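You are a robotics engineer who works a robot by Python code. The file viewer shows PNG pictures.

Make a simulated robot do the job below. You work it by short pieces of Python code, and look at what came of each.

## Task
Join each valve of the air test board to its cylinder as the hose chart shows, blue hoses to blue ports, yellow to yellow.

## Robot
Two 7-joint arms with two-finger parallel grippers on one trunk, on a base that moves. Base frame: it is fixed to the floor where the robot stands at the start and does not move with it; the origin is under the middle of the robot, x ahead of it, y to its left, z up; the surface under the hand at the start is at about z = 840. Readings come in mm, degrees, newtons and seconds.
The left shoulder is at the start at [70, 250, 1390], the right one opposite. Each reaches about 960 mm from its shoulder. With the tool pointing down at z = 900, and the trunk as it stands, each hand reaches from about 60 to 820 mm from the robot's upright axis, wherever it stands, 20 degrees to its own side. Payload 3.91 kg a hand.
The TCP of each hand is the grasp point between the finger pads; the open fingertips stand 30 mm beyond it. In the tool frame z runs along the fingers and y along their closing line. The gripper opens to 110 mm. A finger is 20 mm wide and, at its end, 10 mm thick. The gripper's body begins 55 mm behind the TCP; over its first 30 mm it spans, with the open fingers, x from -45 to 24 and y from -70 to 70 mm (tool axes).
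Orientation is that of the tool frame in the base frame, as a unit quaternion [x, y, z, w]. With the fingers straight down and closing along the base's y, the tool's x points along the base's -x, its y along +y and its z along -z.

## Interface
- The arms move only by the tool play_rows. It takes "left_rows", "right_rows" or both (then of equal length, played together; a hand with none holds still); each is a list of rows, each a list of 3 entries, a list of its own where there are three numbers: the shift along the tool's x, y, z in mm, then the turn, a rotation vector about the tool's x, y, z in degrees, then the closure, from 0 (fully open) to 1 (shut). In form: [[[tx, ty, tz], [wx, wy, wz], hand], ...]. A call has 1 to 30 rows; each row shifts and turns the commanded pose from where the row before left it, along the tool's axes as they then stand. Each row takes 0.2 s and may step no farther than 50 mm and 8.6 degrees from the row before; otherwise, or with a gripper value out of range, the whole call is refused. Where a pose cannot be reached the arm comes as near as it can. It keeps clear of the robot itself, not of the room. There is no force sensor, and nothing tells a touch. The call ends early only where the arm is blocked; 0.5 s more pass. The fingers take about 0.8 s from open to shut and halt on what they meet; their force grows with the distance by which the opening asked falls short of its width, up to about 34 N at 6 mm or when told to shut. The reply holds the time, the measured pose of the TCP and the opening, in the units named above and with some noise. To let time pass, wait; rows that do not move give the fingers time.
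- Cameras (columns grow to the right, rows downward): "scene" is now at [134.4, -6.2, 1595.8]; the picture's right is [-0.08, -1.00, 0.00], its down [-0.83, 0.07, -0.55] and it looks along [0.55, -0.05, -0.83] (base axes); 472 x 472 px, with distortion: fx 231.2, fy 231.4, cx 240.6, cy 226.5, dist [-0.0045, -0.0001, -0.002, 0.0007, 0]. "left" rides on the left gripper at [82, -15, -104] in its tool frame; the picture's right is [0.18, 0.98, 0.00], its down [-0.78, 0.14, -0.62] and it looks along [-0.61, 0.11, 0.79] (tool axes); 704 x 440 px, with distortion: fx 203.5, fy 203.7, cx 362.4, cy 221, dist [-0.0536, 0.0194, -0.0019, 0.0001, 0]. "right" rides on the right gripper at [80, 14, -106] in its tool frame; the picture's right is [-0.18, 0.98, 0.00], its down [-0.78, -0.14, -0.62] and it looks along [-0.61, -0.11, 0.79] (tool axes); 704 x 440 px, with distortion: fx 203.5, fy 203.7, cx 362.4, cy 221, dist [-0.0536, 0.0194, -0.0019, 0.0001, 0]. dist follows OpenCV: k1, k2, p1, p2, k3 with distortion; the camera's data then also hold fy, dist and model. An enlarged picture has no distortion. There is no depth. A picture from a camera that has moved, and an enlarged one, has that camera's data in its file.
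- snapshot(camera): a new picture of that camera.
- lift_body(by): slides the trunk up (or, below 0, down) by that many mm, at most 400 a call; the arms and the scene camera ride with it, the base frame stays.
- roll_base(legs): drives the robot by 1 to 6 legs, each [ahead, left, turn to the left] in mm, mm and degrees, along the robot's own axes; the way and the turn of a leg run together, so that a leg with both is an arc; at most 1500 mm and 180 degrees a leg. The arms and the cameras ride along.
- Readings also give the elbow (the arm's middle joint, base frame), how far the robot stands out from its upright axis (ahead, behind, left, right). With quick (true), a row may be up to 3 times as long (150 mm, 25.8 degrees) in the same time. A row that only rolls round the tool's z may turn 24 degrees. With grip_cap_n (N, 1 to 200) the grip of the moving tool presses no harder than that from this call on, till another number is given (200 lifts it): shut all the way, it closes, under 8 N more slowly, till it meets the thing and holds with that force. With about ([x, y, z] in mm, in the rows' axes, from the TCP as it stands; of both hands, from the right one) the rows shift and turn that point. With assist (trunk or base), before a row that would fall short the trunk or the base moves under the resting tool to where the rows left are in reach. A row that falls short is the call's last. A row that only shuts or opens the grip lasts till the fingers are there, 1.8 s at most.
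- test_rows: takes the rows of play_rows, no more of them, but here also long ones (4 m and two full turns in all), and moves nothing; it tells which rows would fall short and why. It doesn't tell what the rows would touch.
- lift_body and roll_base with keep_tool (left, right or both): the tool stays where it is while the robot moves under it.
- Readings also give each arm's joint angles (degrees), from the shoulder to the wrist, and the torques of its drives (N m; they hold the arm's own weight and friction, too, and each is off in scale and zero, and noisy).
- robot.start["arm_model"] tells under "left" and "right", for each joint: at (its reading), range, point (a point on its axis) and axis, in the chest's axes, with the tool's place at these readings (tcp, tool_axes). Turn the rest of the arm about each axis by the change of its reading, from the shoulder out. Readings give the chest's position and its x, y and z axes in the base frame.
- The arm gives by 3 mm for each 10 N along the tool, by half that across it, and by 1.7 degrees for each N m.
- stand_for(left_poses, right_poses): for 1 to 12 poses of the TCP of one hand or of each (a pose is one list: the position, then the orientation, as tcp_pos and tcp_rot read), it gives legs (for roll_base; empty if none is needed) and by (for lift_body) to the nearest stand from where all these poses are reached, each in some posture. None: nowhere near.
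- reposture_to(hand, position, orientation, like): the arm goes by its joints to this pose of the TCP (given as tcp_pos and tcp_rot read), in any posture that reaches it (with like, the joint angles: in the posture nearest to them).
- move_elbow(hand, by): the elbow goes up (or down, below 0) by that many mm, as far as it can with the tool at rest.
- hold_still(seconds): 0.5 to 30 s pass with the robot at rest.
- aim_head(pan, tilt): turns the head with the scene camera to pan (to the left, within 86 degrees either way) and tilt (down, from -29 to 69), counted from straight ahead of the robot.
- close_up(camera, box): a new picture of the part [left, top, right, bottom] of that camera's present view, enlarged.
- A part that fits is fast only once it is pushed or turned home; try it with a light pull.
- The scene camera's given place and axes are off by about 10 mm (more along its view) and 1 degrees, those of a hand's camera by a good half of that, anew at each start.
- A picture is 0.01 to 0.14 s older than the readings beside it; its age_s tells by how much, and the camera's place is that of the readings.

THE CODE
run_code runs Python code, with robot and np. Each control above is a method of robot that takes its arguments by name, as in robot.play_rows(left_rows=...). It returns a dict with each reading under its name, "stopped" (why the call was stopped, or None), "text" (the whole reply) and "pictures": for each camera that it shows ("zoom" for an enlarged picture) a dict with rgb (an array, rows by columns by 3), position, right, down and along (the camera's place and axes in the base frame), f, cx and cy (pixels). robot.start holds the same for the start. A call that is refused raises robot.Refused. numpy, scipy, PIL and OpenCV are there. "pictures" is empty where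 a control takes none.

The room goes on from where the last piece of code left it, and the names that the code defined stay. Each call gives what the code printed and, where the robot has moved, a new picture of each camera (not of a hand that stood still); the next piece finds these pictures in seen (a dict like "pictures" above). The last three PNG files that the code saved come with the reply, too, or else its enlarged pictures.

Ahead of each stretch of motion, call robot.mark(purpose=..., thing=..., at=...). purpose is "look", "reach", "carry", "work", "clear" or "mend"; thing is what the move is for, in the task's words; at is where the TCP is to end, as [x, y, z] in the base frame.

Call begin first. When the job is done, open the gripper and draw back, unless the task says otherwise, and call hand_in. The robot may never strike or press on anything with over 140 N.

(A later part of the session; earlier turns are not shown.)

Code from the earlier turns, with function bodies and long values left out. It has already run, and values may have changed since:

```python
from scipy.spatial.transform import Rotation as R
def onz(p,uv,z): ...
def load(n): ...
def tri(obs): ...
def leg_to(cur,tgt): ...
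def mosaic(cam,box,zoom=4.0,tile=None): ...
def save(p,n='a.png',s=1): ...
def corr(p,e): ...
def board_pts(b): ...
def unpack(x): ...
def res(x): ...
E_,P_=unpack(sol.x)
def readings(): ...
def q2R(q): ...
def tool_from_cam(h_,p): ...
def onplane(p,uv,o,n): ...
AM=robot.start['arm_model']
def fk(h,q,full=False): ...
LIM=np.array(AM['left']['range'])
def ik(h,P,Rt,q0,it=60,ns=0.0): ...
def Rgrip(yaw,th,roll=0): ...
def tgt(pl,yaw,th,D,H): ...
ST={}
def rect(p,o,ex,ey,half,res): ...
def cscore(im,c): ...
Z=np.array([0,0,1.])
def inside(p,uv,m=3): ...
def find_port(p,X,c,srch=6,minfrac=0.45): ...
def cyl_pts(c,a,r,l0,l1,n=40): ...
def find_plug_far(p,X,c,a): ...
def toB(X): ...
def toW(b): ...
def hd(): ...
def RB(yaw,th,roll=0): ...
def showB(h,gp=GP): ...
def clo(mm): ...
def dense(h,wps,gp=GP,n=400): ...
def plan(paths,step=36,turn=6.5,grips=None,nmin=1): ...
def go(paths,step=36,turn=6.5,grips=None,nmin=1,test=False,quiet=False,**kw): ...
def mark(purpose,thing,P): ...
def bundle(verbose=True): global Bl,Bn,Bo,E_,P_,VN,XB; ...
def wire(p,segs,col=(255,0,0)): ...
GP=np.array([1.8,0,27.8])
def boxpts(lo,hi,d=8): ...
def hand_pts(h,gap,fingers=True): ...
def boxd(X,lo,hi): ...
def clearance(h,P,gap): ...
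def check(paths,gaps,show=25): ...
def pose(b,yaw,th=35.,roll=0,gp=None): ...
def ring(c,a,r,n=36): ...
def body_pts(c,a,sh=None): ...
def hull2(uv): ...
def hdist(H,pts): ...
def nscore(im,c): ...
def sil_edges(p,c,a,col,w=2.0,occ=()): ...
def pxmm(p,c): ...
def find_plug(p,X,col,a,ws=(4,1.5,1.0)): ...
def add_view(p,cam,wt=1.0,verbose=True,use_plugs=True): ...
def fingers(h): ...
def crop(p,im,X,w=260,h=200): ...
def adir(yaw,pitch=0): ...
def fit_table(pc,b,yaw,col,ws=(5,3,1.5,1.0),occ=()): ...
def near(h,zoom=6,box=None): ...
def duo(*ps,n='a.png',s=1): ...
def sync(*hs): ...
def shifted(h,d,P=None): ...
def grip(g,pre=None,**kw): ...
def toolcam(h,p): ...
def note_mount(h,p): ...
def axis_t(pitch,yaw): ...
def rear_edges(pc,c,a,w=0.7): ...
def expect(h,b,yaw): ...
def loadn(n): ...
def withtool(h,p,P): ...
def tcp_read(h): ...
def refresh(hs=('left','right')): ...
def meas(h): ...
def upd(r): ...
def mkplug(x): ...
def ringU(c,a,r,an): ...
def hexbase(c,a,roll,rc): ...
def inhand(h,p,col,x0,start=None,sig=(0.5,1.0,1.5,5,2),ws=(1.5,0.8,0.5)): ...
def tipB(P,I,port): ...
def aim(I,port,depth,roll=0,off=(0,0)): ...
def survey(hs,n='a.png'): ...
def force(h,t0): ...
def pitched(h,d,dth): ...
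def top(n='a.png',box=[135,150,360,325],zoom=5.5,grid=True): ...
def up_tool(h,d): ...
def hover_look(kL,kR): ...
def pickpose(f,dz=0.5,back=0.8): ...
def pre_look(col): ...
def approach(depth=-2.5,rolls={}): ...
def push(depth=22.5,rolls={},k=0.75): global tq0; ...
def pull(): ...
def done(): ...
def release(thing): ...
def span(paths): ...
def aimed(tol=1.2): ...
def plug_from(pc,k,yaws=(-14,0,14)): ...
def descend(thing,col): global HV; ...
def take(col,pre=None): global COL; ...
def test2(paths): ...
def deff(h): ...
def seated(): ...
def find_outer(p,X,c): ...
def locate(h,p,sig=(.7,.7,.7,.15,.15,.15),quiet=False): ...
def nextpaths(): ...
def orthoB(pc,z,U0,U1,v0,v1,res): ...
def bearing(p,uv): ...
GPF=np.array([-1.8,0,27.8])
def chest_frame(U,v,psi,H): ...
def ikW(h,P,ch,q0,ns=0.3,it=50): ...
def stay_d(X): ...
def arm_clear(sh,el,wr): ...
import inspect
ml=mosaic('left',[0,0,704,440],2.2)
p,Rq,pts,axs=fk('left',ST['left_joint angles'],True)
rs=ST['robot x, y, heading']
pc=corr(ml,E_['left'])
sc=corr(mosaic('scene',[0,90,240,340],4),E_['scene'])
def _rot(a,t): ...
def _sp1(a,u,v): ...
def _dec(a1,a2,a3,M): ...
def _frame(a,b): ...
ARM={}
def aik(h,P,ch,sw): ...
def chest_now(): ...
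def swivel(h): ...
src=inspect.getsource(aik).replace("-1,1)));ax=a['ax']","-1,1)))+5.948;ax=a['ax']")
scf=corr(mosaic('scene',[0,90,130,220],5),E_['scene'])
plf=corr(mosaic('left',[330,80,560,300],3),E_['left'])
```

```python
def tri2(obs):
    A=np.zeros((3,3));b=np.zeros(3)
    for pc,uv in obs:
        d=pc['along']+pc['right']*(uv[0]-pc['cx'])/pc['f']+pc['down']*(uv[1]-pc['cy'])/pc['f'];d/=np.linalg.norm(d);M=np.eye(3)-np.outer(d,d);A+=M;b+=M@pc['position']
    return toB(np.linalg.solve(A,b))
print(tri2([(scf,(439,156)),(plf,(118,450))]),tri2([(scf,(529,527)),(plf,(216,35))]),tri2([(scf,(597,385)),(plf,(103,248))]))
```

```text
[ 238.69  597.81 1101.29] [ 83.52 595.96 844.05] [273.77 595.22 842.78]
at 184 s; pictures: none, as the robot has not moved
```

```python
def card_d(X):
    n=((84+(X[:,2]-844)*0.603)-X[:,0])/1.168;dn=np.maximum(n,0);dz=np.maximum(X[:,2]-1101,0);dv=np.maximum(596-X[:,1],0)
    return np.sqrt(np.maximum(dn,dz)**2+dv**2)
def arm_cl(sh,el,wr):
    t=np.linspace(0,1,16)[:,None];X=np.vstack([el+(wr-el)*t,sh+(el-sh)*t]);rad=np.r_[np.linspace(68,55,16),np.full(16,75)]
    return {'board':(boxd(X,[39,-338,841],[52,338,1420])-rad).min(),'stay':(stay_d(X)-rad).min(),'cyl':(boxd(X,[-200,-338,841],[40,312,1045])-rad).min(),
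            'pump':(boxd(X,[-420,470,841],[-40,1100,995])-rad).min(),'card':(card_d(X)-rad).min(),'wall':(305-X[:,0]-rad).min()}
def table(P,ch,sws=(0,20,40,60,80,100),h='left'):
    for sw in sws:
        o,s,e,w=aik(h,P,ch,sw)
        if not o: print('  out of reach');return
        c=arm_cl(s,e,w);k=min(c,key=c.get)
        print('  sw',sw,'el',e.round(),k,round(c[k]),' | '.join(f'{q.round().astype(int).tolist()} {m:.0f}' for q,m in o if m>-15 and q[1]<147 and LIM[0,0]<q[0]<LIM[0,1]))
def PF(b,yaw,th,roll=0): return pose(np.array(b,float),yaw,th,roll,GPF if th<0 else GP)
stand=(-715,520,-45)
for name,b,yaw,th,H in[('B8 A',[200.7,307,848.5],90,-40,1250),('Y9 A',[231.7,206,848.5],90,-45,1250),('Y10 A',[240,290,848.5],90,-40,1250),('B8 B',[200.7,307,848.5],-90,35,1250),
    ('pass A',[100,440,1480],90,-40,1450),('td A',[-320,-180,1400],90,-45,1450),('rel A',[-320,300,849],90,-40,1450),('rel B',[-320,300,849],-90,35,1450)]:
    print(name);table(PF(b,yaw,th),chest_frame(*stand,H))
```

```text
B8 A
  sw 0 el [-107.  535. 1202.] wall 49 
  sw 20 el [-101.  561. 1198.] wall 49 [84, 33, -158, 29, -154, -52, 83] -11 | [84, 33, -158, 29, 26, 52, -97] -11
  sw 40 el [ -98.  585. 1185.] wall 49 [81, 37, -136, 29, -177, -51, 89] -13 | [81, 37, -136, 29, 3, 51, -91] 11
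  sw 60 el [-100.  603. 1166.] wall 49 [76, 40, -114, 29, 160, -52, 96] 4 | [76, 40, -114, 29, -20, 52, -84] 27
  sw 80 el [-105.  614. 1142.] pump 48 [70, 41, -90, 29, 137, -54, 102] 27 | [70, 41, -90, 29, -43, 54, -78] 27
  sw 100 el [-113.  616. 1116.] pump 30 [63, 40, -67, 29, 116, -58, 105] 27 | [63, 40, -67, 29, -64, 58, -75] 27
Y9 A
  out of reach
Y10 A
  out of reach
B8 B
  sw 0 el [-109.  528. 1207.] wall 49 
  sw 20 el [-102.  553. 1202.] wall 49 [85, 32, -158, 28, -160, -52, -91] -11 | [85, 32, -158, 28, 20, 52, 89] -11
  sw 40 el [ -99.  575. 1190.] wall 49 [82, 36, -137, 28, 176, -51, -85] -12 | [82, 36, -137, 28, -4, 51, 95] 10
  sw 60 el [-100.  593. 1171.] wall 49 [77, 39, -115, 28, 153, -53, -79] 11 | [77, 39, -115, 28, -27, 53, 101] 26
  sw 80 el [-104.  604. 1147.] wall 49 [71, 40, -91, 28, 131, -56, -74] 26 | [71, 40, -91, 28, -49, 56, 106] 26
  sw 100 el [-111.  606. 1122.] pump 38 [65, 39, -68, 28, 110, -60, -71] 26 | [65, 39, -68, 28, -70, 60, 109] 26
pass A
  sw 0 el [-248.  619. 1769.] wall 150 [152, 21, 147, 78, -137, -69, 80] 0 | [152, 21, 147, 78, 43, 69, -100] 0
  sw 20 el [-235.  695. 1756.] wall 150 [158, 31, 160, 78, -157, -62, 92] -13 | [158, 31, 160, 78, 23, 62, -88] -13
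  sw 40 el [-214.  761. 1719.] wall 150 [-19, 137, -6, 78, 0, 59, -73] 10
  sw 60 el [-190.  809. 1662.] wall 150 [-20, 125, 11, 78, 158, -62, 121] 6 | [-20, 125, 11, 78, -22, 62, -59] 22
  sw 80 el [-164.  833. 1592.] wall 150 [150, 66, -145, 78, 138, -69, 133] 2 | [150, 66, -145, 78, -42, 69, -47] 2 | [-30, 114, 35, 78, 138, -69, 133] 26 | [-30, 114, 35, 78, -42, 69, -47] 33
  sw 100 el [-139.  830. 1518.] wall 150 [121, 73, -101, 78, 120, -79, 142] 30 | [121, 73, -101, 78, -60, 79, -38] 36 | [-59, 107, 79, 78, 120, -79, 142] 7 | [-59, 107, 79, 78, -60, 79, -38] 7
td A
  sw 0 el [-406.  317. 1662.] board 329 [129, -25, -161, 55, -158, -28, 151] -14 | [129, -25, -161, 55, 22, 28, -29] -14
  sw 20 el [-353.  329. 1653.] board 329 [124, -17, -145, 55, 166, -27, 171] -2 | [124, -17, -145, 55, -14, 27, -9] 2
  sw 40 el [-306.  336. 1625.] board 327 [118, -11, -128, 55, 134, -32, -172] -0 | [118, -11, -128, 55, -46, 32, 8] 12
  sw 60 el [-270.  339. 1584.] board 275 [111, -6, -111, 55, 109, -40, -164] 8 | [111, -6, -111, 55, -71, 40, 16] 17
  sw 80 el [-250.  336. 1533.] board 235 [102, -5, -94, 55, 90, -49, -162] 10 | [102, -5, -94, 55, -90, 49, 18] 18
  sw 100 el [-248.  328. 1478.] board 218 [93, -5, -77, 55, 73, -59, -163] 9 | [93, -5, -77, 55, -107, 59, 17] 18
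rel A
  sw 0 el [-242.  343. 1366.] pump -17 
  sw 20 el [-175.  416. 1357.] pump -17 
  sw 40 el [-134.  504. 1331.] pump -17 [74, 23, -153, 103, -28, -43, -53] -6 | [74, 23, -153, 103, 152, 43, 127] -6
  sw 60 el [-125.  595. 1290.] pump -17 [64, 35, -135, 103, -22, -36, -76] 12 | [64, 35, -135, 103, 158, 36, 104] 6
  sw 80 el [-149.  679. 1241.] pump -17 [47, 44, -111, 103, -10, -31, -104] 36 | [47, 44, -111, 103, 170, 31, 76] -6
  sw 100 el [-203.  746. 1188.] pump -21 [26, 46, -83, 103, 5, -31, -136] 36 | [26, 46, -83, 103, -175, 31, 44] -11
rel B
  sw 0 el [-251.  332. 1381.] pump 2 
  sw 20 el [-181.  404. 1371.] pump 2 
  sw 40 el [-136.  490. 1343.] pump 2 [76, 21, -153, 104, -20, -40, 123] -6 | [76, 21, -153, 104, 160, 40, -57] -6
  sw 60 el [-123.  580. 1301.] pump 2 [66, 34, -136, 104, -11, -35, 97] 11 | [66, 34, -136, 104, 169, 35, -83] -5
  sw 80 el [-143.  664. 1248.] pump 1 [50, 42, -113, 104, 1, -34, 68] 34 | [50, 42, -113, 104, -179, 34, -112] -15
  sw 100 el [-194.  731. 1193.] pump -4 [29, 45, -85, 104, 13, -36, 40] 40 | [29, 45, -85, 104, -167, 36, -140] -3
at 184 s; pictures: none, as the robot has not moved
```

```python
def best(P,ch,br,sws=(55,70,85,100,115),h='left',need=25,ign=()):
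    bs=(-99,None,None,None)
    for sw in sws:
        o,s,e,w=aik(h,P,ch,sw)
        if not o: return bs
        cl=arm_cl(s,e,w);c=min(v for k,v in cl.items() if k not in ign)
        for q,m in o:
            if q[5]*br>0 and q[2]<0:
                sc=min(m,c-need+15,abs(q[5])-5)
                if sc>bs[0]: bs=(round(sc),sw,q.round().astype(int).tolist(),round(c))
    return bs
KP={'B8':PF([200.7,307,848.5],90,-40),'Y9':PF([231.7,206,849],92,-45),'Y10':PF([240,290,848.5],92,-40)}
for U0 in(-700,):
  for v0 in(520,560,600):
    for psi in(-45,-60,-75,-90):
      for H in(1200,1250,1300):
        ch=chest_frame(U0,v0,psi,H)
        print(U0,v0,psi,H,[best(P,ch,1)[0] for P in KP.values()],[best(P,ch,-1)[0] for P in KP.values()],
              'rel',[[best(PF([U,270,849],y,-40),ch,1,ign=('pump',))[0] for y in(60,90,120)] for U in(-265,-385)],'td',best(PF([-325,-200,1400],90,-50),ch,1)[0],'pass',best(PF([100,450,1480],90,-50),ch,1)[0])
```

```text
-700 520 -45 1200 [39, -99, 5] [25, -99, 5] rel [[13, 15, 3], [12, 5, 6]] td -99 pass 23
-700 520 -45 1250 [36, -99, -99] [35, -99, -99] rel [[13, 19, -4], [17, -1, 2]] td 7 pass 23
-700 520 -45 1300 [24, -99, -99] [24, -99, -99] rel [[13, 16, -9], [23, -6, -2]] td 11 pass 27
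-700 520 -60 1200 [39, 14, 5] [31, 14, 5] rel [[13, 6, -5], [3, -4, -2]] td 30 pass 15
-700 520 -60 1250 [39, 14, 5] [39, 14, 5] rel [[13, 11, -12], [9, -8, -1]] td 34 pass 24
-700 520 -60 1300 [39, -99, 5] [37, -99, 5] rel [[13, 12, -14], [15, -4, -6]] td 36 pass 33
-700 520 -75 1200 [36, 14, 5] [7, 14, 5] rel [[9, -3, -11], [-3, -9, -9]] td 47 pass 19
-700 520 -75 1250 [-10, 14, 5] [-10, 14, 5] rel [[6, -6, -9], [3, -2, -2]] td 50 pass 19
-700 520 -75 1300 [39, 14, 5] [21, 14, 5] rel [[4, 0, -4], [9, 5, 2]] td 52 pass 23
-700 520 -90 1200 [25, 14, 5] [24, 12, 5] rel [[7, -2, -8], [-7, -12, -13]] td 36 pass 9
-700 520 -90 1250 [18, 5, 5] [18, 5, 5] rel [[8, -2, -15], [-11, -5, -6]] td 39 pass 10
-700 520 -90 1300 [15, 14, 5] [15, 4, 5] rel [[-2, -9, 3], [-16, 3, 2]] td 41 pass 9
-700 560 -45 1200 [37, -99, -99] [24, -99, -99] rel [[13, 19, 7], [17, 7, 11]] td -99 pass 26
-700 560 -45 1250 [28, -99, -99] [28, -99, -99] rel [[13, 19, 1], [22, 2, 6]] td -99 pass 29
-700 560 -45 1300 [8, -99, -99] [8, -99, -99] rel [[13, 16, -5], [27, -3, 2]] td -99 pass 32
-700 560 -60 1200 [39, 14, 5] [32, 14, 5] rel [[13, 10, 0], [8, 0, 3]] td 21 pass 15
-700 560 -60 1250 [39, 14, 5] [39, 14, 5] rel [[13, 15, -7], [13, -6, 2]] td 26 pass 17
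-700 560 -60 1300 [39, -99, 5] [37, -99, 5] rel [[13, 11, -12], [19, -9, -2]] td 29 pass 28
-700 560 -75 1200 [35, 14, 5] [4, 14, 5] rel [[12, -5, -9], [0, -8, -5]] td 47 pass 21
-700 560 -75 1250 [38, 14, 5] [23, 14, 5] rel [[6, 1, -15], [6, -5, -3]] td 51 pass 22
-700 560 -75 1300 [39, 14, 5] [38, 14, 5] rel [[13, 5, -10], [12, 0, -4]] td 53 pass 25
-700 560 -90 1200 [26, 7, 5] [24, 3, 5] rel [[8, -1, -10], [-5, -10, -11]] td 38 pass 12
-700 560 -90 1250 [14, -4, 5] [14, -4, 5] rel [[6, -4, -17], [-12, -3, -4]] td 41 pass 13
-700 560 -90 1300 [10, 14, 5] [10, 9, 5] rel [[-3, -10, 0], [-4, 4, 4]] td 43 pass 12
-700 600 -45 1200 [28, -99, -99] [21, -99, -99] rel [[13, 24, 11], [23, 10, 13]] td -99 pass 27
-700 600 -45 1250 [15, -99, -99] [15, -99, -99] rel [[13, 20, 5], [27, 5, 9]] td -99 pass 32
-700 600 -45 1300 [-99, -99, -99] [-99, -99, -99] rel [[13, 17, -1], [33, 0, 5]] td -99 pass 37
-700 600 -60 1200 [39, 14, 5] [32, 14, 5] rel [[13, 14, 4], [13, 3, 9]] td -99 pass 9
-700 600 -60 1250 [39, -99, 5] [39, -99, 5] rel [[13, 15, -2], [18, -3, 5]] td 13 pass 18
-700 600 -60 1300 [36, -99, -99] [36, -99, -99] rel [[13, 11, -7], [23, -8, 2]] td 20 pass 21
-700 600 -75 1200 [38, 14, 5] [33, 14, 5] rel [[6, 6, -4], [4, -4, 0]] td 41 pass 23
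-700 600 -75 1250 [39, 14, 5] [39, 14, 5] rel [[13, 11, -11], [10, -10, 0]] td 45 pass 25
-700 600 -75 1300 [39, 14, 5] [38, 14, 5] rel [[13, 10, -15], [16, -6, -3]] td 48 pass 27
-700 600 -90 1200 [26, -4, 5] [21, -4, 5] rel [[11, 2, -13], [-2, -10, -7]] td 41 pass 15
-700 600 -90 1250 [12, 14, 3] [12, 11, 3] rel [[5, -5, -11], [-9, -1, -4]] td 43 pass 16
-700 600 -90 1300 [6, 14, 5] [6, 14, 5] rel [[-3, -10, -6], [9, 4, 0]] td 45 pass 15
at 184 s; pictures: none, as the robot has not moved
```

```python
for st in[(-700,560,-60),(-700,570,-70)]:
  for H in(1250,1400):
    ch=chest_frame(*st,H);print(st,H,'td',[best(PF([-325,v,1400],90,-55),ch,1)[0] for v in(-200,-250,-300)])
    for th in(-15,-28,-42):
      for v in(200,250,300):
        print('  th',th,'v',v,' br+ ',[[best(PF([U,v,849],y,th),ch,1,sws=(40,55,70,85,100),ign=('pump',))[0] for y in(45,70,90,120)] for U in(-265,-385)],' br- ',[[best(PF([U,v,849],y,th),ch,-1,sws=(40,55,70,85,100),ign=('pump',))[0] for y in(45,70,90,120)] for U in(-265,-385)])
```

```text
(-700, 560, -60) 1250 td [30, 17, -99]
  th -15 v 200  br+  [[-35, -16, -4, 9], [25, 24, 24, 24]]  br-  [[-35, -16, -4, 9], [10, 24, 24, 24]]
  th -15 v 250  br+  [[-35, -16, -5, 8], [20, 18, 17, 17]]  br-  [[-35, -16, -5, 8], [9, 18, 17, 17]]
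  th -15 v 300  br+  [[-25, -2, 14, 15], [13, 11, 10, 10]]  br-  [[-25, -2, 14, 15], [13, 11, 10, 10]]
  th -28 v 200  br+  [[-68, -38, -9, 8], [8, 21, 18, 20]]  br-  [[-68, -38, -9, 8], [8, 21, 19, 20]]
  th -28 v 250  br+  [[-56, -20, 11, 15], [19, 14, 12, 13]]  br-  [[-56, -20, 11, 17], [7, 14, 12, 13]]
  th -28 v 300  br+  [[-6, 17, 13, 10], [13, 8, 6, 6]]  br-  [[-6, 17, 13, 11], [10, 8, 6, 6]]
  th -42 v 200  br+  [[-75, -37, 8, -1], [-1, 14, -4, 6]]  br-  [[-75, -37, 8, 20], [-1, 19, 16, 17]]
  th -42 v 250  br+  [[-25, 10, 9, -7], [20, 10, -10, 3]]  br-  [[-25, 10, 17, 14], [9, 13, 10, 11]]
  th -42 v 300  br+  [[25, 17, 9, -14], [14, 7, -6, -2]]  br-  [[25, 16, 12, 9], [13, 8, 4, 5]]
(-700, 560, -60) 1400 td [35, 27, 11]
  th -15 v 200  br+  [[-35, -16, -2, 13], [32, 30, 24, 23]]  br-  [[-35, -16, -2, 13], [9, 29, 40, 41]]
  th -15 v 250  br+  [[-35, -16, -3, 13], [35, 24, 18, 18]]  br-  [[-35, -16, -3, 13], [10, 33, 33, 34]]
  th -15 v 300  br+  [[-25, -2, 14, 17], [28, 18, 12, 14]]  br-  [[-25, -2, 14, 32], [14, 28, 27, 28]]
  th -28 v 200  br+  [[-68, -37, -10, 6], [15, 16, 3, 7]]  br-  [[-68, -37, -8, 19], [9, 35, 36, 37]]
  th -28 v 250  br+  [[-56, -20, 11, 0], [35, 11, -2, 2]]  br-  [[-56, -20, 11, 35], [9, 32, 30, 31]]
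  th -28 v 300  br+  [[-6, 23, 10, -5], [31, 6, -8, -2]]  br-  [[-6, 22, 31, 29], [12, 27, 25, 26]]
  th -42 v 200  br+  [[-75, -37, 0, -12], [3, 5, -5, -4]]  br-  [[-75, -37, 8, 39], [3, 26, 36, 37]]
  th -42 v 250  br+  [[-25, 10, 5, -8], [25, 6, 0, -8]]  br-  [[-25, 10, 28, 34], [24, 26, 30, 31]]
  th -42 v 300  br+  [[25, 24, 9, -3], [27, 7, 5, -3]]  br-  [[25, 12, 27, 29], [27, 26, 26, 27]]
(-700, 570, -70) 1250 td [44, 35, -99]
  th -15 v 200  br+  [[-35, -16, -5, 4], [22, 20, 19, 19]]  br-  [[-35, -16, -5, 4], [9, 20, 19, 19]]
  th -15 v 250  br+  [[-35, -17, -6, 5], [15, 12, 11, 12]]  br-  [[-35, -17, -6, 5], [14, 12, 11, 12]]
  th -15 v 300  br+  [[-25, -2, 12, 11], [8, 6, 5, 5]]  br-  [[-25, -2, 12, 11], [8, 6, 5, 5]]
  th -28 v 200  br+  [[-68, -39, -14, 5], [4, 16, 14, 15]]  br-  [[-68, -39, -14, 5], [4, 16, 14, 15]]
  th -28 v 250  br+  [[-56, -20, 11, 11], [14, 9, 7, 8]]  br-  [[-56, -20, 11, 12], [12, 9, 7, 8]]
  th -28 v 300  br+  [[-6, 13, 9, 6], [8, 4, 2, 2]]  br-  [[-6, 13, 9, 6], [8, 4, 2, 2]]
  th -42 v 200  br+  [[-75, -37, 8, -5], [-2, 9, -9, 3]]  br-  [[-75, -37, 8, 15], [-2, 14, 11, 13]]
  th -42 v 250  br+  [[-25, 10, 7, -12], [16, 6, -9, 0]]  br-  [[-25, 10, 13, 10], [9, 9, 6, 7]]
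  th -42 v 300  br+  [[22, 14, 8, -13], [11, 4, -2, -4]]  br-  [[22, 14, 9, 5], [11, 4, 1, 2]]
(-700, 570, -70) 1400 td [45, 42, 33]
  th -15 v 200  br+  [[-35, -16, -3, 11], [28, 25, 21, 20]]  br-  [[-35, -16, -3, 11], [10, 33, 35, 36]]
  th -15 v 250  br+  [[-35, -16, -4, 12], [30, 19, 14, 16]]  br-  [[-35, -16, -4, 12], [15, 30, 29, 29]]
  th -15 v 300  br+  [[-25, -2, 14, 12], [23, 13, 7, 9]]  br-  [[-25, -2, 14, 28], [18, 24, 24, 24]]
  th -28 v 200  br+  [[-68, -38, -10, 2], [12, 11, -1, 4]]  br-  [[-68, -38, -9, 17], [10, 31, 32, 33]]
  th -28 v 250  br+  [[-56, -20, 9, -4], [31, 6, -7, 1]]  br-  [[-56, -20, 11, 30], [14, 28, 26, 27]]
  th -28 v 300  br+  [[-6, 23, 7, -10], [27, 2, -10, -5]]  br-  [[-6, 21, 28, 26], [14, 24, 22, 22]]
  th -42 v 200  br+  [[-75, -37, -2, -9], [2, 7, -2, -6]]  br-  [[-75, -37, 8, 35], [2, 28, 32, 33]]
  th -42 v 250  br+  [[-25, 10, 8, -4], [26, 11, 3, -5]]  br-  [[-25, 10, 29, 30], [24, 29, 27, 28]]
  th -42 v 300  br+  [[25, 24, 12, 1], [27, 16, 9, 0]]  br-  [[25, 17, 29, 27], [27, 26, 24, 24]]
at 184 s; pictures: none, as the robot has not moved
```

```python
def along(wps,ch,br=1,n=4,sws=(45,60,75,90,105),h='left',ign=('pump',)):
    W=np.array([list(w[0])+list(w[1:]) for w in wps],float)
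    for i in range(len(W)-1):
        for t in np.arange(n+(i==len(W)-2))/n:
            w=W[i]*(1-t)+W[i+1]*t;P=pose(w[:3],w[3],w[4],w[5] if len(w)>5 else 0,GPF)
            print(w.round().astype(int).tolist(),best(P,ch,br,sws,h,ign=ign))
ch=chest_frame(-705,575,-62,1270)
along([([231.7,206,849],92,-45),([232,330,900],92,-45),([200,400,1200],85,-40),([150,430,1490],70,-40),([-100,430,1490],70,-40),([-300,250,1480],70,-45),([-325,-220,1420],80,-55),([-325,0,1150],70,-50),([-305,290,849],50,-45)],ch,n=3)
for U in(-245,-305,-365):
    for y in(30,45,60):
        print(U,y,best(PF([U,290,849],y,-42),ch,1,(45,60,75,90,105),ign=('pump',)))
```

```text
[232, 206, 849, 92, -45] (-99, None, None, None)
[232, 247, 866, 92, -45] (14, 45, [74, 51, -125, 27, 4, 48, -91], 24)
[232, 289, 883, 92, -45] (13, 105, [46, 57, -42, 38, -67, 55, -71], 23)
[232, 330, 900, 92, -45] (13, 105, [38, 62, -34, 45, -68, 57, -69], 23)
[221, 353, 1000, 90, -43] (18, 75, [83, 78, -101, 57, -40, 52, -70], 28)
[211, 377, 1100, 87, -42] (23, 45, [-35, 115, -3, 63, -4, 52, -83], 33)
[200, 400, 1200, 85, -40] (28, 60, [-19, 113, -2, 63, -22, 64, -71], 38)
[183, 410, 1297, 80, -40] (28, 60, [-14, 119, -3, 58, -19, 75, -72], 43)
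[167, 420, 1393, 75, -40] (16, 45, [-17, 131, -12, 48, -1, 88, -80], 48)
[150, 430, 1490, 70, -40] (7, 45, [-26, 134, -5, 26, 2, 108, -79], 53)
[67, 430, 1490, 70, -40] (13, 60, [0, 134, -7, 59, -10, 93, -69], 136)
[-17, 430, 1490, 70, -40] (17, 75, [15, 130, -3, 78, -20, 87, -54], 219)
[-100, 430, 1490, 70, -40] (13, 75, [25, 134, -6, 93, -17, 82, -47], 283)
[-167, 370, 1487, 70, -42] (4, 60, [21, 143, -5, 101, -7, 70, -48], 270)
[-233, 310, 1483, 70, -43] (14, 105, [156, 68, -107, 106, -50, 81, 0], 261)
[-300, 250, 1480, 70, -45] (35, 105, [132, 59, -80, 109, -61, 80, 14], 228)
[-308, 93, 1460, 73, -48] (43, 90, [127, 45, -89, 97, -70, 66, 14], 172)
[-317, -63, 1440, 77, -52] (50, 90, [116, 27, -85, 75, -81, 61, 12], 133)
[-325, -220, 1420, 80, -55] (26, 75, [115, 3, -99, 35, -64, 51, -6], 245)
[-325, -147, 1330, 77, -53] (44, 90, [105, 21, -86, 69, -89, 51, 11], 136)
[-325, -73, 1240, 73, -52] (53, 105, [87, 31, -71, 89, -104, 58, 15], 98)
[-325, 0, 1150, 70, -50] (41, 105, [77, 40, -70, 103, -109, 55, 15], 109)
[-318, 97, 1050, 63, -48] (29, 90, [80, 54, -90, 115, -107, 37, 11], 100)
[-312, 193, 949, 57, -47] (-3, 60, [106, 55, -140, 121, -127, 8, 28], 7)
[-305, 290, 849, 50, -45] (25, 90, [20, 68, -56, 119, -100, 33, -36], 40)
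-245 30 (-15, 105, [13, 59, -33, 105, -85, 64, -69], -5)
-245 45 (15, 105, [4, 59, -26, 111, -93, 55, -53], 25)
-245 60 (27, 90, [13, 70, -45, 117, -104, 34, -27], 48)
-305 30 (-15, 105, [14, 58, -39, 113, -91, 59, -61], -5)
-305 45 (15, 105, [6, 59, -34, 118, -102, 51, -43], 25)
-305 60 (21, 90, [21, 68, -58, 123, -122, 33, -8], 53)
-365 30 (-1, 105, [18, 57, -48, 119, -98, 54, -50], 9)
-365 45 (20, 105, [12, 59, -45, 124, -113, 47, -30], 47)
-365 60 (16, 90, [33, 65, -76, 128, -141, 34, 14], 84)
at 184 s; pictures: none, as the robot has not moved
```

```python
def best(P,ch,br,sws=(30,45,60,75,90,105),h='left',need=25,ign=('wall',)):
    bs=(-99,None,None,None)
    for sw in sws:
        o,s,e,w=aik(h,P,ch,sw)
        if not o: return bs
        cl=arm_cl(s,e,w);c=min(v for k,v in cl.items() if k not in ign)
        for q,m in o:
            if q[5]*br>0 and q[1]<90:
                sc=min(m,c-need+15,abs(q[5])-5,95-q[1])
                if sc>bs[0]: bs=(round(sc),sw,q.round().astype(int).tolist(),round(c))
    return bs
KP={'B8':PF([200.7,307,848.5],90,-38),'Y9':PF([231.7,206,849],97,-47),'Y10':PF([242,290,848.5],105,-40)}
for U0,v0 in[(-675,175),(-715,260),(-730,395),(-715,535),(-678,612)]:
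    for psi in(-20,-30,-40,-50,-60):
        out=[]
        for H in(1100,1175,1250,1325):
            ch=chest_frame(U0,v0,psi,H);out.append([best(P,ch,1)[0] for P in KP.values()])
        if max(min(o) for o in out)>-20: print(U0,v0,psi,out)
```

```text
-675 175 -20 [[19, -2, 14], [27, -9, 28], [22, -99, 15], [-99, -99, -99]]
-675 175 -30 [[15, 12, 17], [27, 10, 25], [40, -2, 38], [25, -99, 20]]
-675 175 -40 [[11, 10, 8], [18, 17, 20], [26, 8, 26], [34, -13, 36]]
-675 175 -50 [[0, 3, -5], [10, 12, 10], [22, 9, 22], [28, -8, 29]]
-675 175 -60 [[-22, -22, -18], [2, 3, -1], [23, 2, 23], [31, -13, 30]]
-715 260 -30 [[18, 1, 12], [28, -10, 28], [18, -99, -99], [-99, -99, -99]]
-715 260 -40 [[14, 15, 16], [27, 13, 27], [36, -3, 34], [18, -99, -99]]
-715 260 -50 [[9, 9, 7], [16, 18, 18], [25, 7, 25], [32, -21, 29]]
-715 260 -60 [[4, -11, 6], [9, 12, 12], [23, 7, 23], [31, -15, 32]]
-730 395 -40 [[21, 5, 18], [28, 0, 29], [24, -99, 15], [-99, -99, -99]]
-730 395 -50 [[11, 16, 14], [27, 24, 29], [34, 10, 36], [23, -99, 13]]
-730 395 -60 [[9, 10, 10], [13, 23, 16], [23, 21, 25], [34, -17, 29]]
-715 535 -50 [[19, 9, 21], [36, 15, 30], [34, -99, 27], [-99, -99, -99]]
-715 535 -60 [[20, 20, 16], [23, 30, 26], [31, 24, 33], [32, -99, 25]]
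-678 612 -50 [[20, 10, 21], [38, 17, 34], [38, -99, 31], [20, -99, -99]]
-678 612 -60 [[21, 21, 21], [28, 33, 31], [34, 28, 34], [39, -99, 32]]
at 184 s; pictures: none, as the robot has not moved
```

```python
ig=('wall','pump')
for st in[(-675,175,-40),(-715,260,-45),(-730,395,-52),(-722,480,-57),(-715,535,-60),(-678,612,-60)]:
    print(st)
    for H in(1175,1300,1400,1490):
        ch=chest_frame(*st,H)
        print('  ',H,'lift',[best(PF([190,420,z],y,t),ch,1,sws=(45,60,75,90,105,120,135),ign=ig)[0] for z,y,t in((1200,90,-40),(1480,90,-40),(1480,90,-70),(1480,20,20))],
          'mid',[best(PF([-250,400,1480],y,t),ch,1,sws=(45,60,75,90,105,120,135),ign=ig)[0] for y,t in((90,-40),(90,-70),(20,20))],'td',[best(PF([-305,-230,1420],90,-55),ch,1,ign=ig)[0]],
          'rel',[[best(PF([U,280,849],y,-42),ch,1,ign=ig)[0] for y in(50,70,90,120)] for U in(-255,-375)],'rel-',[[best(PF([U,280,849],y,-42),ch,-1,ign=ig)[0] for y in(70,90,120)] for U in(-255,-375)])
```

```text
(-675, 175, -40)
   1175 lift [13, -99, -99, -99] mid [-39, -37, -31] td [46] rel [[11, 6, 1, -8], [-4, -7, -10, -15]] rel- [[6, 1, -8], [-7, -10, -15]]
   1300 lift [15, -99, 7, 7] mid [-33, -12, -37] td [34] rel [[14, 17, 12, 8], [11, 8, 6, 2]] rel- [[17, 12, 8], [8, 6, 2]]
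   1400 lift [20, 9, 14, 8] mid [-10, 4, -50] td [26] rel [[14, 23, 18, 21], [21, 13, 12, 4]] rel- [[23, 18, 21], [13, 12, 4]]
   1490 lift [24, 13, 13, 13] mid [6, 13, -17] td [22] rel [[14, 32, 25, 26], [28, 21, 18, 12]] rel- [[32, 25, 26], [21, 18, 12]]
(-715, 260, -45)
   1175 lift [16, -99, -99, -99] mid [-40, -40, -25] td [44] rel [[14, 8, 2, -7], [-2, -7, -12, -17]] rel- [[8, 2, -7], [-7, -12, -17]]
   1300 lift [16, -99, 11, 10] mid [-37, -11, -22] td [46] rel [[14, 21, 16, 9], [13, 9, 6, 2]] rel- [[21, 16, 9], [9, 6, 2]]
   1400 lift [22, 11, 14, 8] mid [-7, 6, -24] td [38] rel [[14, 30, 24, 23], [28, 21, 22, 19]] rel- [[30, 24, 24], [21, 22, 19]]
   1490 lift [28, 15, 17, 13] mid [7, 8, -15] td [35] rel [[14, 37, 31, 33], [36, 27, 21, 35]] rel- [[37, 31, 33], [27, 21, 35]]
(-730, 395, -52)
   1175 lift [17, -99, -99, -99] mid [-26, -45, -19] td [36] rel [[14, 10, 3, -5], [1, -5, -10, -14]] rel- [[10, -1, -5], [-5, -10, -14]]
   1300 lift [17, 8, 19, 8] mid [-47, -11, -11] td [42] rel [[14, 23, 17, 1], [15, 10, 7, 4]] rel- [[23, 17, 11], [10, 7, 4]]
   1400 lift [23, 18, 16, 14] mid [3, 5, -9] td [45] rel [[14, 36, 27, 10], [30, 26, 18, 15]] rel- [[36, 20, 26], [26, 22, 21]]
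   1490 lift [29, 15, 21, 17] mid [2, -1, -7] td [42] rel [[14, 32, 19, 17], [35, 21, 27, 21]] rel- [[32, 19, 39], [21, 31, 37]]
(-722, 480, -57)
   1175 lift [14, -99, 13, -99] mid [-2, -47, -16] td [28] rel [[14, 11, 4, -2], [4, -2, -7, -8]] rel- [[11, 4, -2], [-2, -7, -8]]
   1300 lift [19, 13, 16, 7] mid [-3, -12, -7] td [37] rel [[14, 24, 18, -6], [18, 13, 4, -1]] rel- [[23, 18, 13], [13, 9, 8]]
   1400 lift [24, 20, 15, 12] mid [9, 0, -6] td [40] rel [[14, 31, 16, 2], [32, 16, 13, 6]] rel- [[31, 22, 28], [22, 24, 24]]
   1490 lift [29, 14, 22, 17] mid [0, -6, -1] td [40] rel [[14, 25, 20, 9], [27, 19, 19, 11]] rel- [[25, 20, 43], [19, 35, 39]]
(-715, 535, -60)
   1175 lift [14, -99, 22, -99] mid [8, -42, -10] td [17] rel [[14, 13, 6, -2], [7, 1, -4, -4]] rel- [[4, 6, 2], [1, -4, -4]]
   1300 lift [20, 16, 15, 6] mid [13, -8, -6] td [32] rel [[14, 25, 13, -12], [20, 13, -1, -7]] rel- [[14, 20, 16], [15, 12, 12]]
   1400 lift [26, 19, 16, 11] mid [9, -2, 3] td [36] rel [[14, 28, 7, -3], [30, 10, 7, 0]] rel- [[24, 26, 30], [22, 27, 27]]
   1490 lift [31, 16, 23, 16] mid [-1, -9, 9] td [38] rel [[14, 21, 19, 4], [23, 22, 14, 6]] rel- [[21, 22, 45], [22, 33, 42]]
(-678, 612, -60)
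   1175 lift [18, -99, 29, -99] mid [11, 25, -5] td [-99] rel [[14, 17, 11, 5], [13, 7, 2, 6]] rel- [[17, 11, 9], [7, 4, 6]]
   1300 lift [23, 22, 18, 9] mid [18, 7, 1] td [-99] rel [[14, 29, 4, -8], [26, 6, -10, 1]] rel- [[17, 24, 22], [21, 18, 20]]
   1400 lift [29, 20, 20, 10] mid [9, -5, 11] td [18] rel [[14, 25, 1, -9], [26, 4, -3, -6]] rel- [[10, 30, 36], [27, 32, 34]]
   1490 lift [34, 18, 26, 13] mid [-1, -12, 16] td [21] rel [[14, 17, 11, -1], [18, 12, 4, -3]] rel- [[15, 24, 48], [22, 37, 40]]
at 184 s; pictures: none, as the robot has not moved
```

```python
def fast_m(P,ch,br=1,sws=(45,65,85,105,125),h='left'):
    bs=(-99,None,None)
    for sw in sws:
        o,s,e,w=aik(h,P,ch,sw)
        for q,m in o:
            if q[5]*br>0 and q[1]<90:
                sc=min(m,abs(q[5])-5,95-q[1])
                if sc>bs[0]: bs=(round(sc),sw,q.round().astype(int).tolist())
    return bs
for st in[(-730,395,-52),(-715,535,-60)]:
  for H in(1380,1490):
    ch=chest_frame(*st,H);print(st,H)
    for p in[(100,410),(-100,410),(-220,390),(-290,280),(-305,120)]:
        L=[(fast_m(pose([p[0],p[1],1455],y,t,r,GPF),ch),y,t,r) for y in(30,60,90,120) for t in(-60,-40,-15) for r in(-30,0,30)]
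        L.sort(key=lambda x:-x[0][0]);print('  ',p,[(x[0][0],x[0][1])+x[1:] for x in L[:6]],'plain',fast_m(pose([p[0],p[1],1455],90,-42,0,GPF),ch))
```

```text
(-730, 395, -52) 1380
   (100, 410) [(20, 125, 120, -60, -30), (17, 125, 90, -60, -30), (17, 125, 120, -60, 0), (16, 125, 120, -60, 30), (11, 125, 90, -60, 0), (11, 125, 90, -60, 30)] plain (9, 125, [85, 86, -44, 74, -70, 99, -41])
   (-100, 410) [(18, 125, 60, -60, 0), (13, 125, 30, -40, -30), (13, 125, 90, -60, 30), (12, 125, 90, -40, 30), (11, 125, 30, -60, -30), (11, 125, 60, -60, -30)] plain (-2, 125, [-68, 77, 114, 113, -59, 94, -17])
   (-220, 390) [(21, 125, 30, -60, -30), (20, 125, 60, -60, 30), (12, 125, 30, -60, 0), (11, 125, 60, -60, 0), (7, 125, 60, -40, 30), (7, 125, 90, -40, 30)] plain (-13, 125, [-79, 73, 131, 130, -52, 88, -2])
   (-290, 280) [(21, 125, 30, -60, 0), (20, 125, 60, -40, 30), (20, 105, 90, -15, 30), (19, 125, 30, -60, 30), (18, 85, 30, -40, 30), (18, 125, 60, -60, 30)] plain (7, 125, [86, 80, -30, 137, -64, 89, 28])
   (-305, 120) [(38, 85, 30, -60, 30), (38, 85, 30, -40, 0), (37, 85, 60, -40, 30), (35, 85, 90, -15, 30), (33, 85, 30, -60, 0), (29, 105, 120, -15, 30)] plain (17, 85, [138, 60, -101, 127, -74, 64, 34])
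(-730, 395, -52) 1490
   (100, 410) [(30, 125, 120, -60, -30), (28, 125, 120, -60, 0), (27, 125, 90, -60, -30), (26, 125, 120, -60, 30), (23, 125, 90, -40, -30), (23, 125, 120, -40, -30)] plain (16, 125, [1, 79, 34, 82, -75, 94, -44])
   (-100, 410) [(25, 125, 90, -60, 30), (24, 125, 60, -60, -30), (23, 125, 90, -40, 0), (21, 125, 120, -40, 30), (20, 125, 60, -60, 0), (20, 125, 60, -40, -30)] plain (22, 125, [-44, 66, 81, 121, -69, 90, -22])
   (-220, 390) [(22, 125, 30, -60, -30), (21, 125, 60, -60, 30), (16, 125, 60, -60, 0), (16, 125, 90, -40, 30), (15, 125, 30, -40, -30), (14, 125, 60, -40, 0)] plain (4, 125, [-50, 63, 93, 140, -64, 86, -6])
   (-290, 280) [(23, 85, 60, -15, 30), (21, 85, 30, -40, 30), (18, 125, 30, -60, 0), (18, 125, 30, -60, 30), (18, 125, 60, -40, 30), (16, 125, 30, -40, 0)] plain (-5, 125, [19, 74, 23, 149, -78, 87, 25])
   (-305, 120) [(36, 105, 30, -60, 30), (30, 105, 30, -60, 0), (30, 85, 30, -40, 30), (30, 85, 30, -15, 0), (30, 105, 60, -40, 30), (30, 85, 90, -15, 30)] plain (7, 125, [64, 48, -32, 137, -103, 96, 36])
(-715, 535, -60) 1380
   (100, 410) [(18, 125, 120, -60, -30), (17, 125, 90, -60, -30), (17, 125, 120, -60, 30), (16, 125, 120, -60, 0), (15, 105, 30, -40, -30), (15, 105, 90, -40, 30)] plain (9, 125, [68, 86, -28, 81, -75, 95, -29])
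   (-100, 410) [(20, 125, 90, -60, 30), (19, 125, 60, -60, -30), (17, 125, 60, -60, 0), (16, 125, 30, -60, -30), (15, 125, 60, -60, 30), (14, 125, 120, -40, 30)] plain (12, 125, [-48, 83, 95, 117, -68, 91, -2])
   (-220, 390) [(18, 125, 30, -60, -30), (18, 125, 60, -60, 0), (18, 125, 60, -60, 30), (16, 125, 30, -60, 0), (15, 125, 60, -40, 30), (14, 125, 30, -60, 30)] plain (8, 125, [-29, 87, 83, 133, -66, 89, 19])
   (-290, 280) [(28, 125, 30, -60, 0), (25, 125, 30, -60, 30), (25, 105, 30, -40, 0), (25, 85, 60, -15, 0), (24, 85, 30, -40, 30), (24, 125, 60, -40, 30)] plain (11, 105, [121, 72, -75, 133, -76, 81, 38])
   (-305, 120) [(44, 85, 60, -40, 30), (42, 85, 30, -40, 0), (41, 105, 30, -60, 0), (41, 85, 120, -15, 30), (40, 85, 30, -60, 30), (37, 85, 60, -40, 0)] plain (27, 105, [101, 48, -63, 117, -95, 86, 41])
(-715, 535, -60) 1490
   (100, 410) [(28, 125, 90, -60, -30), (28, 125, 120, -60, 0), (28, 125, 120, -60, 30), (26, 125, 120, -60, -30), (23, 125, 90, -60, 0), (23, 125, 90, -40, -30)] plain (17, 125, [1, 78, 34, 89, -80, 89, -32])
   (-100, 410) [(28, 125, 60, -60, 0), (24, 125, 30, -40, -30), (24, 125, 90, -60, 30), (23, 125, 60, -60, -30), (23, 125, 90, -40, 30), (22, 125, 30, -60, -30)] plain (18, 125, [-30, 70, 67, 126, -78, 87, -6])
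   (-220, 390) [(22, 125, 30, -60, 0), (20, 125, 60, -60, 30), (19, 125, 30, -60, -30), (16, 125, 60, -40, 30), (13, 125, 30, -40, 0), (13, 125, 120, -15, 30)] plain (1, 125, [-21, 72, 62, 143, -78, 86, 15])
   (-290, 280) [(29, 85, 30, -40, 30), (29, 85, 60, -15, 30), (25, 125, 30, -60, 30), (23, 125, 60, -40, 30), (22, 125, 30, -60, 0), (22, 105, 90, -15, 30)] plain (0, 85, [163, 74, -138, 144, -88, 57, 40])
   (-305, 120) [(43, 85, 90, -15, 30), (42, 85, 30, -60, 30), (41, 85, 30, -40, 0), (41, 105, 60, -40, 30), (38, 105, 30, -60, 0), (32, 85, 60, -15, 0)] plain (19, 65, [139, 48, -126, 125, -94, 44, 50])
at 184 s; pictures: none, as the robot has not moved
```

```python
def vtest(wps,h='left',show=True):
    """wps: list of (pose, virtual chest); mapped to the present chest"""
    c0,R0=chest_now();W=[meas(h)]
    for P,ch in wps: W.append((c0+R0@ch[1].T@(P[0]-ch[0]),R0@ch[1].T@P[1]))
    rows=[[(a[1].T@(b[0]-a[0])).tolist(),np.degrees(R.from_matrix(a[1].T@b[1]).as_rotvec()).tolist(),0.7] for a,b in zip(W[:-1],W[1:])]
    try: r=robot.test_rows(**{h+'_rows':rows})
    except Exception as e: print('refused',e);return
    if show: print(r['text'][:900])
    return r
def PQ(b,y,t,r=0): return pose(np.array(b,float),y,t,r,GPF)
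for st in[(-730,395,-52),(-715,535,-60)]:
    lo=chest_frame(*st,1190);hi=chest_frame(*st,1440);print('=====',st)
    w=[(PQ([200,420,1150],90,-40),hi),(PQ([200,400,960],90,-40),lo),(PQ([200.7,307,849],90,-40),lo),(PQ([200,380,1000],90,-40),lo),(PQ([190,400,1200],85,-45),lo),
       (PQ([60,410,1455],75,-50),hi),(PQ([-100,410,1455],60,-55),hi),(PQ([-220,390,1455],50,-55),hi),(PQ([-290,280,1455],45,-50),hi),(PQ([-305,100,1450],55,-45),hi),(PQ([-305,-230,1420],75,-50),hi),(PQ([-305,0,1150],70,-45),hi),(PQ([-305,280,849],68,-40),hi)]
    r=vtest(w)
print(r.keys())
```

```text
===== (-730, 395, -52)
every row is in reach
===== (-715, 535, -60)
every row is in reach
dict_keys(['stopped', 'text', 'every row is in reach', 'pictures'])
at 184 s; pictures: scene
```

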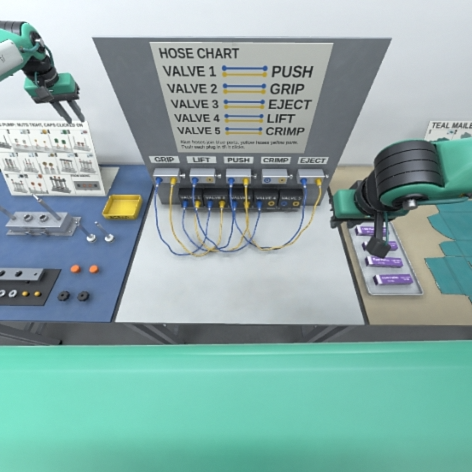

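```python
def cyc(lo,hi,pick,row,yr=68,zc=1460):
    b,y,t=pick
    return [(PQ([b[0]-10,b[1]+90,b[2]+100],y,t),lo),(PQ(b,y,t),lo),(PQ([200,380,1000],90,-42),lo),(PQ([170,400,zc-(hi[0][2]-lo[0][2])],85,-55),lo),
       (PQ([40,410,zc],72,-55),hi),(PQ([-100,410,zc],60,-55),hi),(PQ([-220,390,zc],50,-55),hi),(PQ([row+15,280,zc],45,-50),hi),(PQ([row,100,zc],55,-45),hi),(PQ([row,-230,1420],75,-50),hi),(PQ([row,0,1150],70,-45),hi),(PQ([row,280,849],yr,t),hi),
       (PQ([row+30,330,1000],yr,t),hi),(PQ([-50,450,1100],80,-40),hi),(PQ([180,430,1100],90,-40),hi)]
PK={'B8':([200.7,307,849],90,-38),'Y9':([231.7,206,849],97,-47),'Y10':([242,290,849],105,-40)}
for st in[(-730,395,-52),(-722,480,-57),(-715,535,-60),(-695,575,-60)]:
  for Hl,Hh in((1230,1230),(1260,1260),(1200,1350)):
    lo=chest_frame(*st,Hl);hi=chest_frame(*st,Hh);print('=====',st,Hl,Hh)
    for k,row in(('B8',-315),('Y9',-255),('Y10',-375)):
        r=vtest([(PQ([200,420,1150-(1390-Hl)*0],90,-40),lo)]+cyc(lo,hi,PK[k],row),show=False)
        if r: print('  ',k,r['text'][:260])
```

```text
===== (-730, 395, -52) 1230 1230
   B8 left hand would fall short: row 14 (row 14: joint 4 at its end (1 is at the shoulder); short by 62.0 mm and 0.0 degrees; another posture of the arm reaches the last pose; with assist the robot looks for a place from which the rows are in reach)
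   Y9 every row is in reach
   Y10 left hand would fall short: row 13, 14, 15 (row 13: joint 4 at its end (1 is at the shoulder); short by 183.0 mm and 3.0 degrees; another posture of the arm reaches the last pose; with assist the robot looks for a place from which the rows are in reach)
===== (-730, 395, -52) 1260 1260
   B8 left hand would fall short: row 14 (row 14: joint 4 at its end (1 is at the shoulder); short by 21.0 mm and 0.0 degrees; another posture of the arm reaches the last pose; with assist the robot looks for a place from which the rows are in reach)
   Y9 every row is in reach
   Y10 left hand would fall short: row 14, 15 (row 14: joint 4 at its end (1 is at the shoulder); short by 118.0 mm and 0.0 degrees; another posture of the arm reaches the last pose; with assist the robot looks for a place from which the rows are in reach)
===== (-730, 395, -52) 1200 1350
   B8 every row is in reach
   Y9 every row is in reach
   Y10 left hand would fall short: row 14 (row 14: joint 4 at its end (1 is at the shoulder); short by 11.0 mm and 0.0 degrees; another posture of the arm reaches the last pose; with assist the robot looks for a place from which the rows are in reach)
===== (-722, 480, -57) 1230 1230
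   B8 left hand would fall short: row 14 (row 14: joint 4 at its end (1 is at the shoulder); short by 46.0 mm and 0.0 degrees; another posture of the arm reaches the last pose; with assist the robot looks for a place from which the rows are in reach)
   Y9 every row is in reach
   Y10 left hand would fall short: row 14, 15 (row 14: joint 4 at its end (1 is at the shoulder); short by 127.0 mm and 0.0 degrees; another posture of the arm reaches the last pose; with assist the robot looks for a place from which the rows are in reach)
===== (-722, 480, -57) 1260 1260
   B8 left hand would fall short: row 14 (row 14: joint 4 at its end (1 is at the shoulder); short by 11.0 mm and 0.0 degrees; another posture of the arm reaches the last pose; with assist the robot looks for a place from which the rows are in reach)
   Y9 every row is in reach
   Y10 left hand would fall short: row 14, 15 (row 14: joint 4 at its end (1 is at the shoulder); short by 97.0 mm and 0.0 degrees; another posture of the arm reaches the last pose; with assist the robot looks for a place from which the rows are in reach)
===== (-722, 480, -57) 1200 1350
   B8 every row is in reach
   Y9 every row is in reach
   Y10 every row is in reach
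===== (-715, 535, -60) 1230 1230
   B8 left hand would fall short: row 14 (row 14: joint 4 at its end (1 is at the shoulder); short by 8.0 mm and 0.0 degrees; another posture of the arm reaches the last pose; with assist the robot looks for a place from which the rows are in reach)
   Y9 left hand would fall short: row 11 (row 11: the arm is stretched; short by 23.0 mm and 1.0 degrees; another posture of the arm reaches the last pose; with assist the robot looks for a place from which the rows are in reach)
   Y10 left hand would fall short: row 14, 15 (row 14: joint 4 at its end (1 is at the shoulder); short by 101.0 mm and 0.0 degrees; another posture of the arm reaches the last pose; with assist the robot looks for a place from which the rows are in reach)
===== (-715, 535, -60) 1260 1260
   B8 every row is in reach
   Y9 left hand would fall short: row 11 (row 11: joint 4 at its end (1 is at the shoulder); short by 4.0 mm and 0.0 degrees; another posture of the arm reaches the last pose; with assist the robot looks for a place from which the rows are in reach)
   Y10 left hand would fall short: row 14, 15 (row 14: joint 4 at its end (1 is at the shoulder); short by 72.0 mm and 0.0 degrees; another posture of the arm reaches the last pose; with assist the robot looks for a place from which the rows are in reach)
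===== (-715, 535, -60) 1200 1350
   B8 every row is in reach
   Y9 every row is in reach
   Y10 every row is in reach
===== (-695, 575, -60) 1230 1230
   B8 left hand would fall short: row 11 (row 11: the arm is stretched; short by 41.0 mm and 3.0 degrees; another posture of the arm reaches the last pose; with assist the robot looks for a place from which the rows are in reach)
   Y9 left hand would fall short: row 11, 12 (row 11: the arm is stretched; short by 65.0 mm and 4.0 degrees; another posture of the arm reaches the last pose; with assist the robot looks for a place from which the rows are in reach)
   Y10 left hand would fall short: row 11, 14, 15 (row 11: the arm is stretched; short by 24.0 mm and 1.0 degrees; another posture of the arm reaches the last pose; with assist the robot looks for a place from which the rows are in reach)
===== (-695, 575, -60) 1260 1260
   B8 left hand would fall short: row 11 (row 11: the arm is stretched; short by 24.0 mm and 1.0 degrees; another posture of the arm reaches the last pose; with assist the robot looks for a place from which the rows are in reach)
   Y9 left hand would fall short: row 11 (row 11: the arm is stretched; short by 46.0 mm and 3.0 degrees; another posture of the arm reaches the last pose; with assist the robot looks for a place from which the rows are in reach)
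   Y10 left hand would fall short: row 11, 14, 15 (row 11: the arm is stretched; short by 8.0 mm and 0.0 degrees; another posture of the arm reaches the last pose; with assist the robot looks for a place from which the rows are in reach)
===== (-695, 575, -60) 1200 1350
   B8 every row is in reach
   Y9 left hand would fall short: row 11 (row 11: the arm is stretched; short by 4.0 mm and 0.0 degrees; another posture of the arm reaches the last pose; with assist the robot looks for a place from which the rows are in reach)
   Y10 every row is in reach
at 184 s; pictures: scene
```

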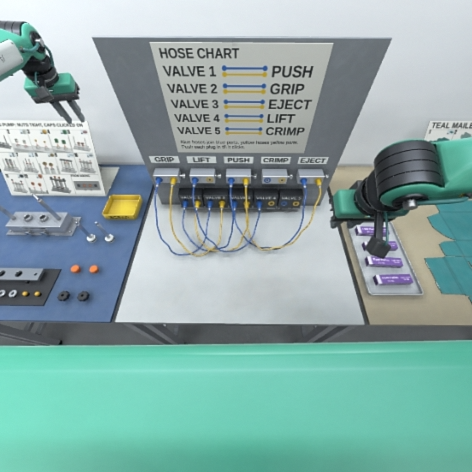

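```python
sync()
Pr=pose(np.array([-330,-290,1150.]),-90,-8,0)
paths={'right':[Pr]}
print(best(Pr,chest_now(),1,h='right',ign=('wall','cyl')))
r=vtest([(Pr,chest_now())],h='right')
if r['every row is in reach']:
    mark('look','room between base and table legs',Pr);r=go(paths,step=36,turn=8)
    mr=mosaic('right',[0,0,704,440],2.0);save(mr,'a.png')
```

```text
(11, 75, [125, 70, -134, 133, -85, 68, -32], 314)
every row is in reach
at 184 s; pictures: scene
```

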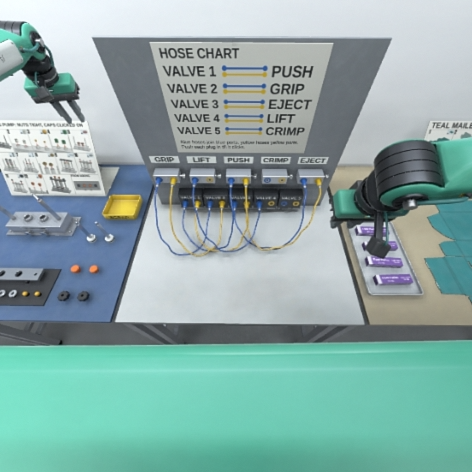

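```python
print(repr(r['every row is in reach']))
mark('look','room between base and table legs',Pr);r=go(paths,step=36,turn=8)
mr=mosaic('right',[0,0,704,440],2.0);save(mr,'a.png')
```

```text
''
right 14 rows [-330.82 -290.49 1149.97] [-90.04  -7.97  -0.19] lag [-0.82 -0.49 -0.03] gap 26.5 q [ 113.   73. -121.  134.  -87.   72.  -31.]
at 188 s; pictures: scene, right, a.png
```

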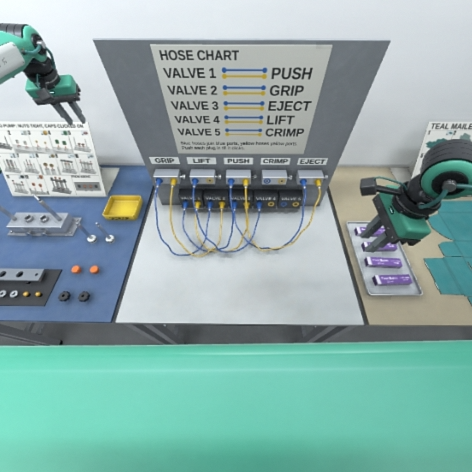

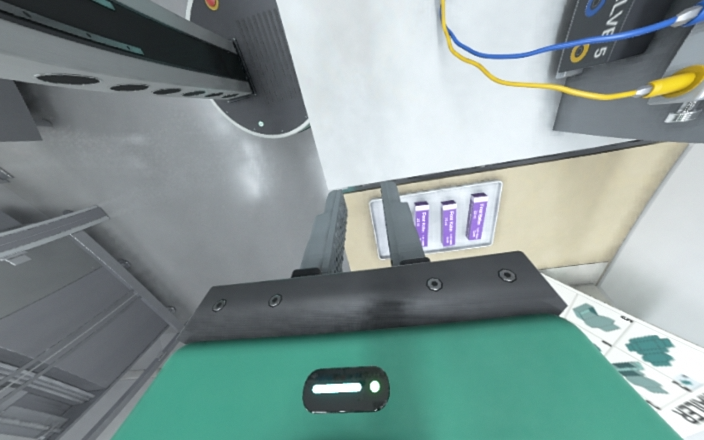

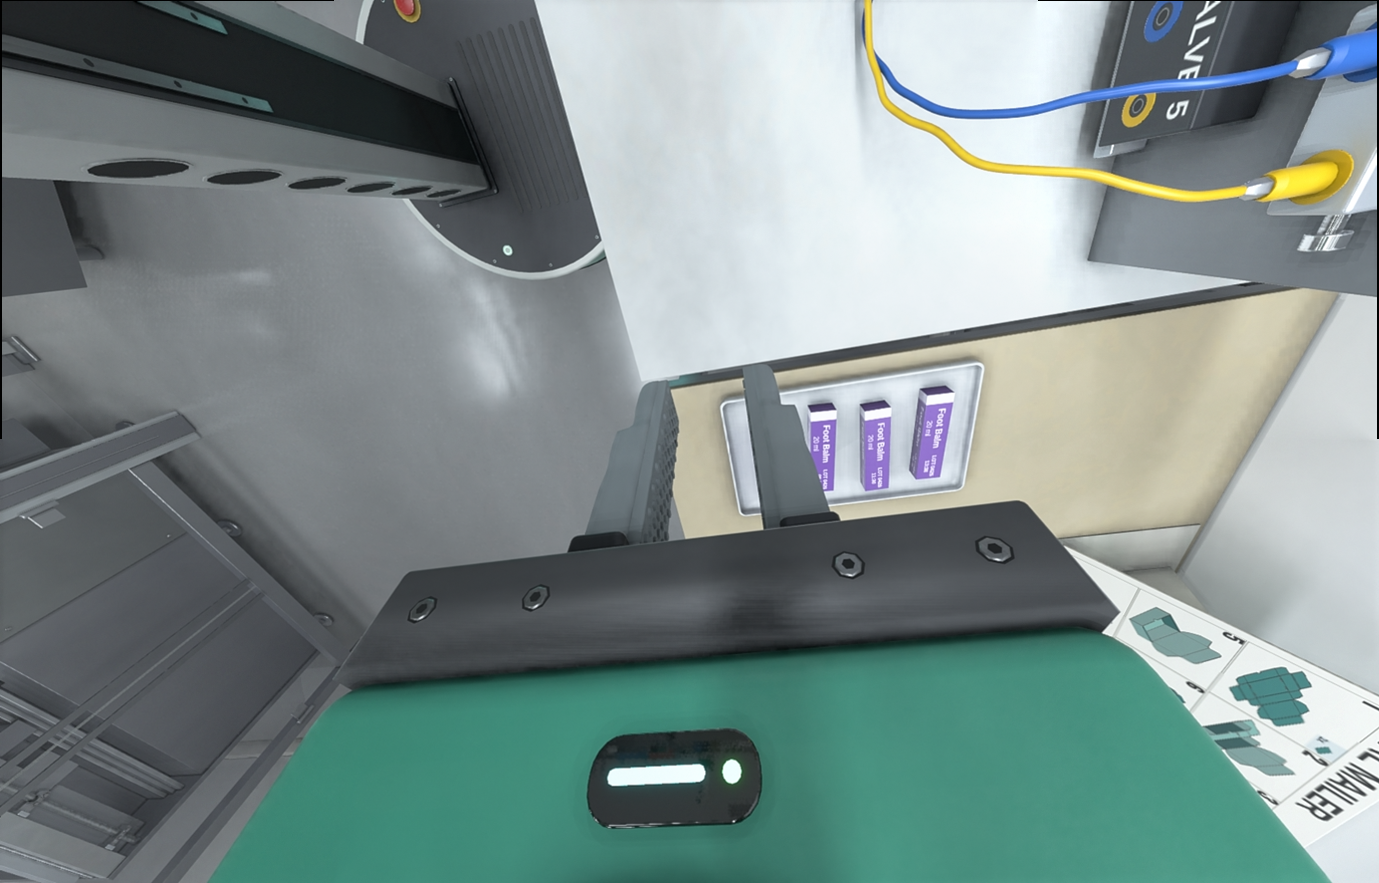

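```python
z=mosaic('right',[535,225,650,320],6);save(z,'a.png',1.4)
pr=corr(mr,E_['right'])
for zz in(200,250,300):
    X=toB(onz(pr,[(410,205),(470,262),(530,279),(600,259),(358,40),(366,5)],zz));print(zz,np.linalg.norm(X[:,:2]-toB([ST['robot x, y, heading'][0],ST['robot x, y, heading'][1],0])[:2],axis=1).round())
print(toB(onz(pr,[(196,437),(100,255),(1178,572)],0)).round(),toB(onz(pr,[(1200,525),(1338,294)],841)).round())
```

```text
200 [325. 319. 301. 292. 334. 329.]
250 [294. 299. 292. 295. 297. 294.]
300 [264. 280. 285. 300. 260. 258.]
[[-2475.  -612.     0.]
 [-2231.     5.     0.]
 [ 1459. -1959.     0.]] [[ 292. -734.  841.]
 [ 297. -418.  841.]]
at 188 s; pictures: a.png
```

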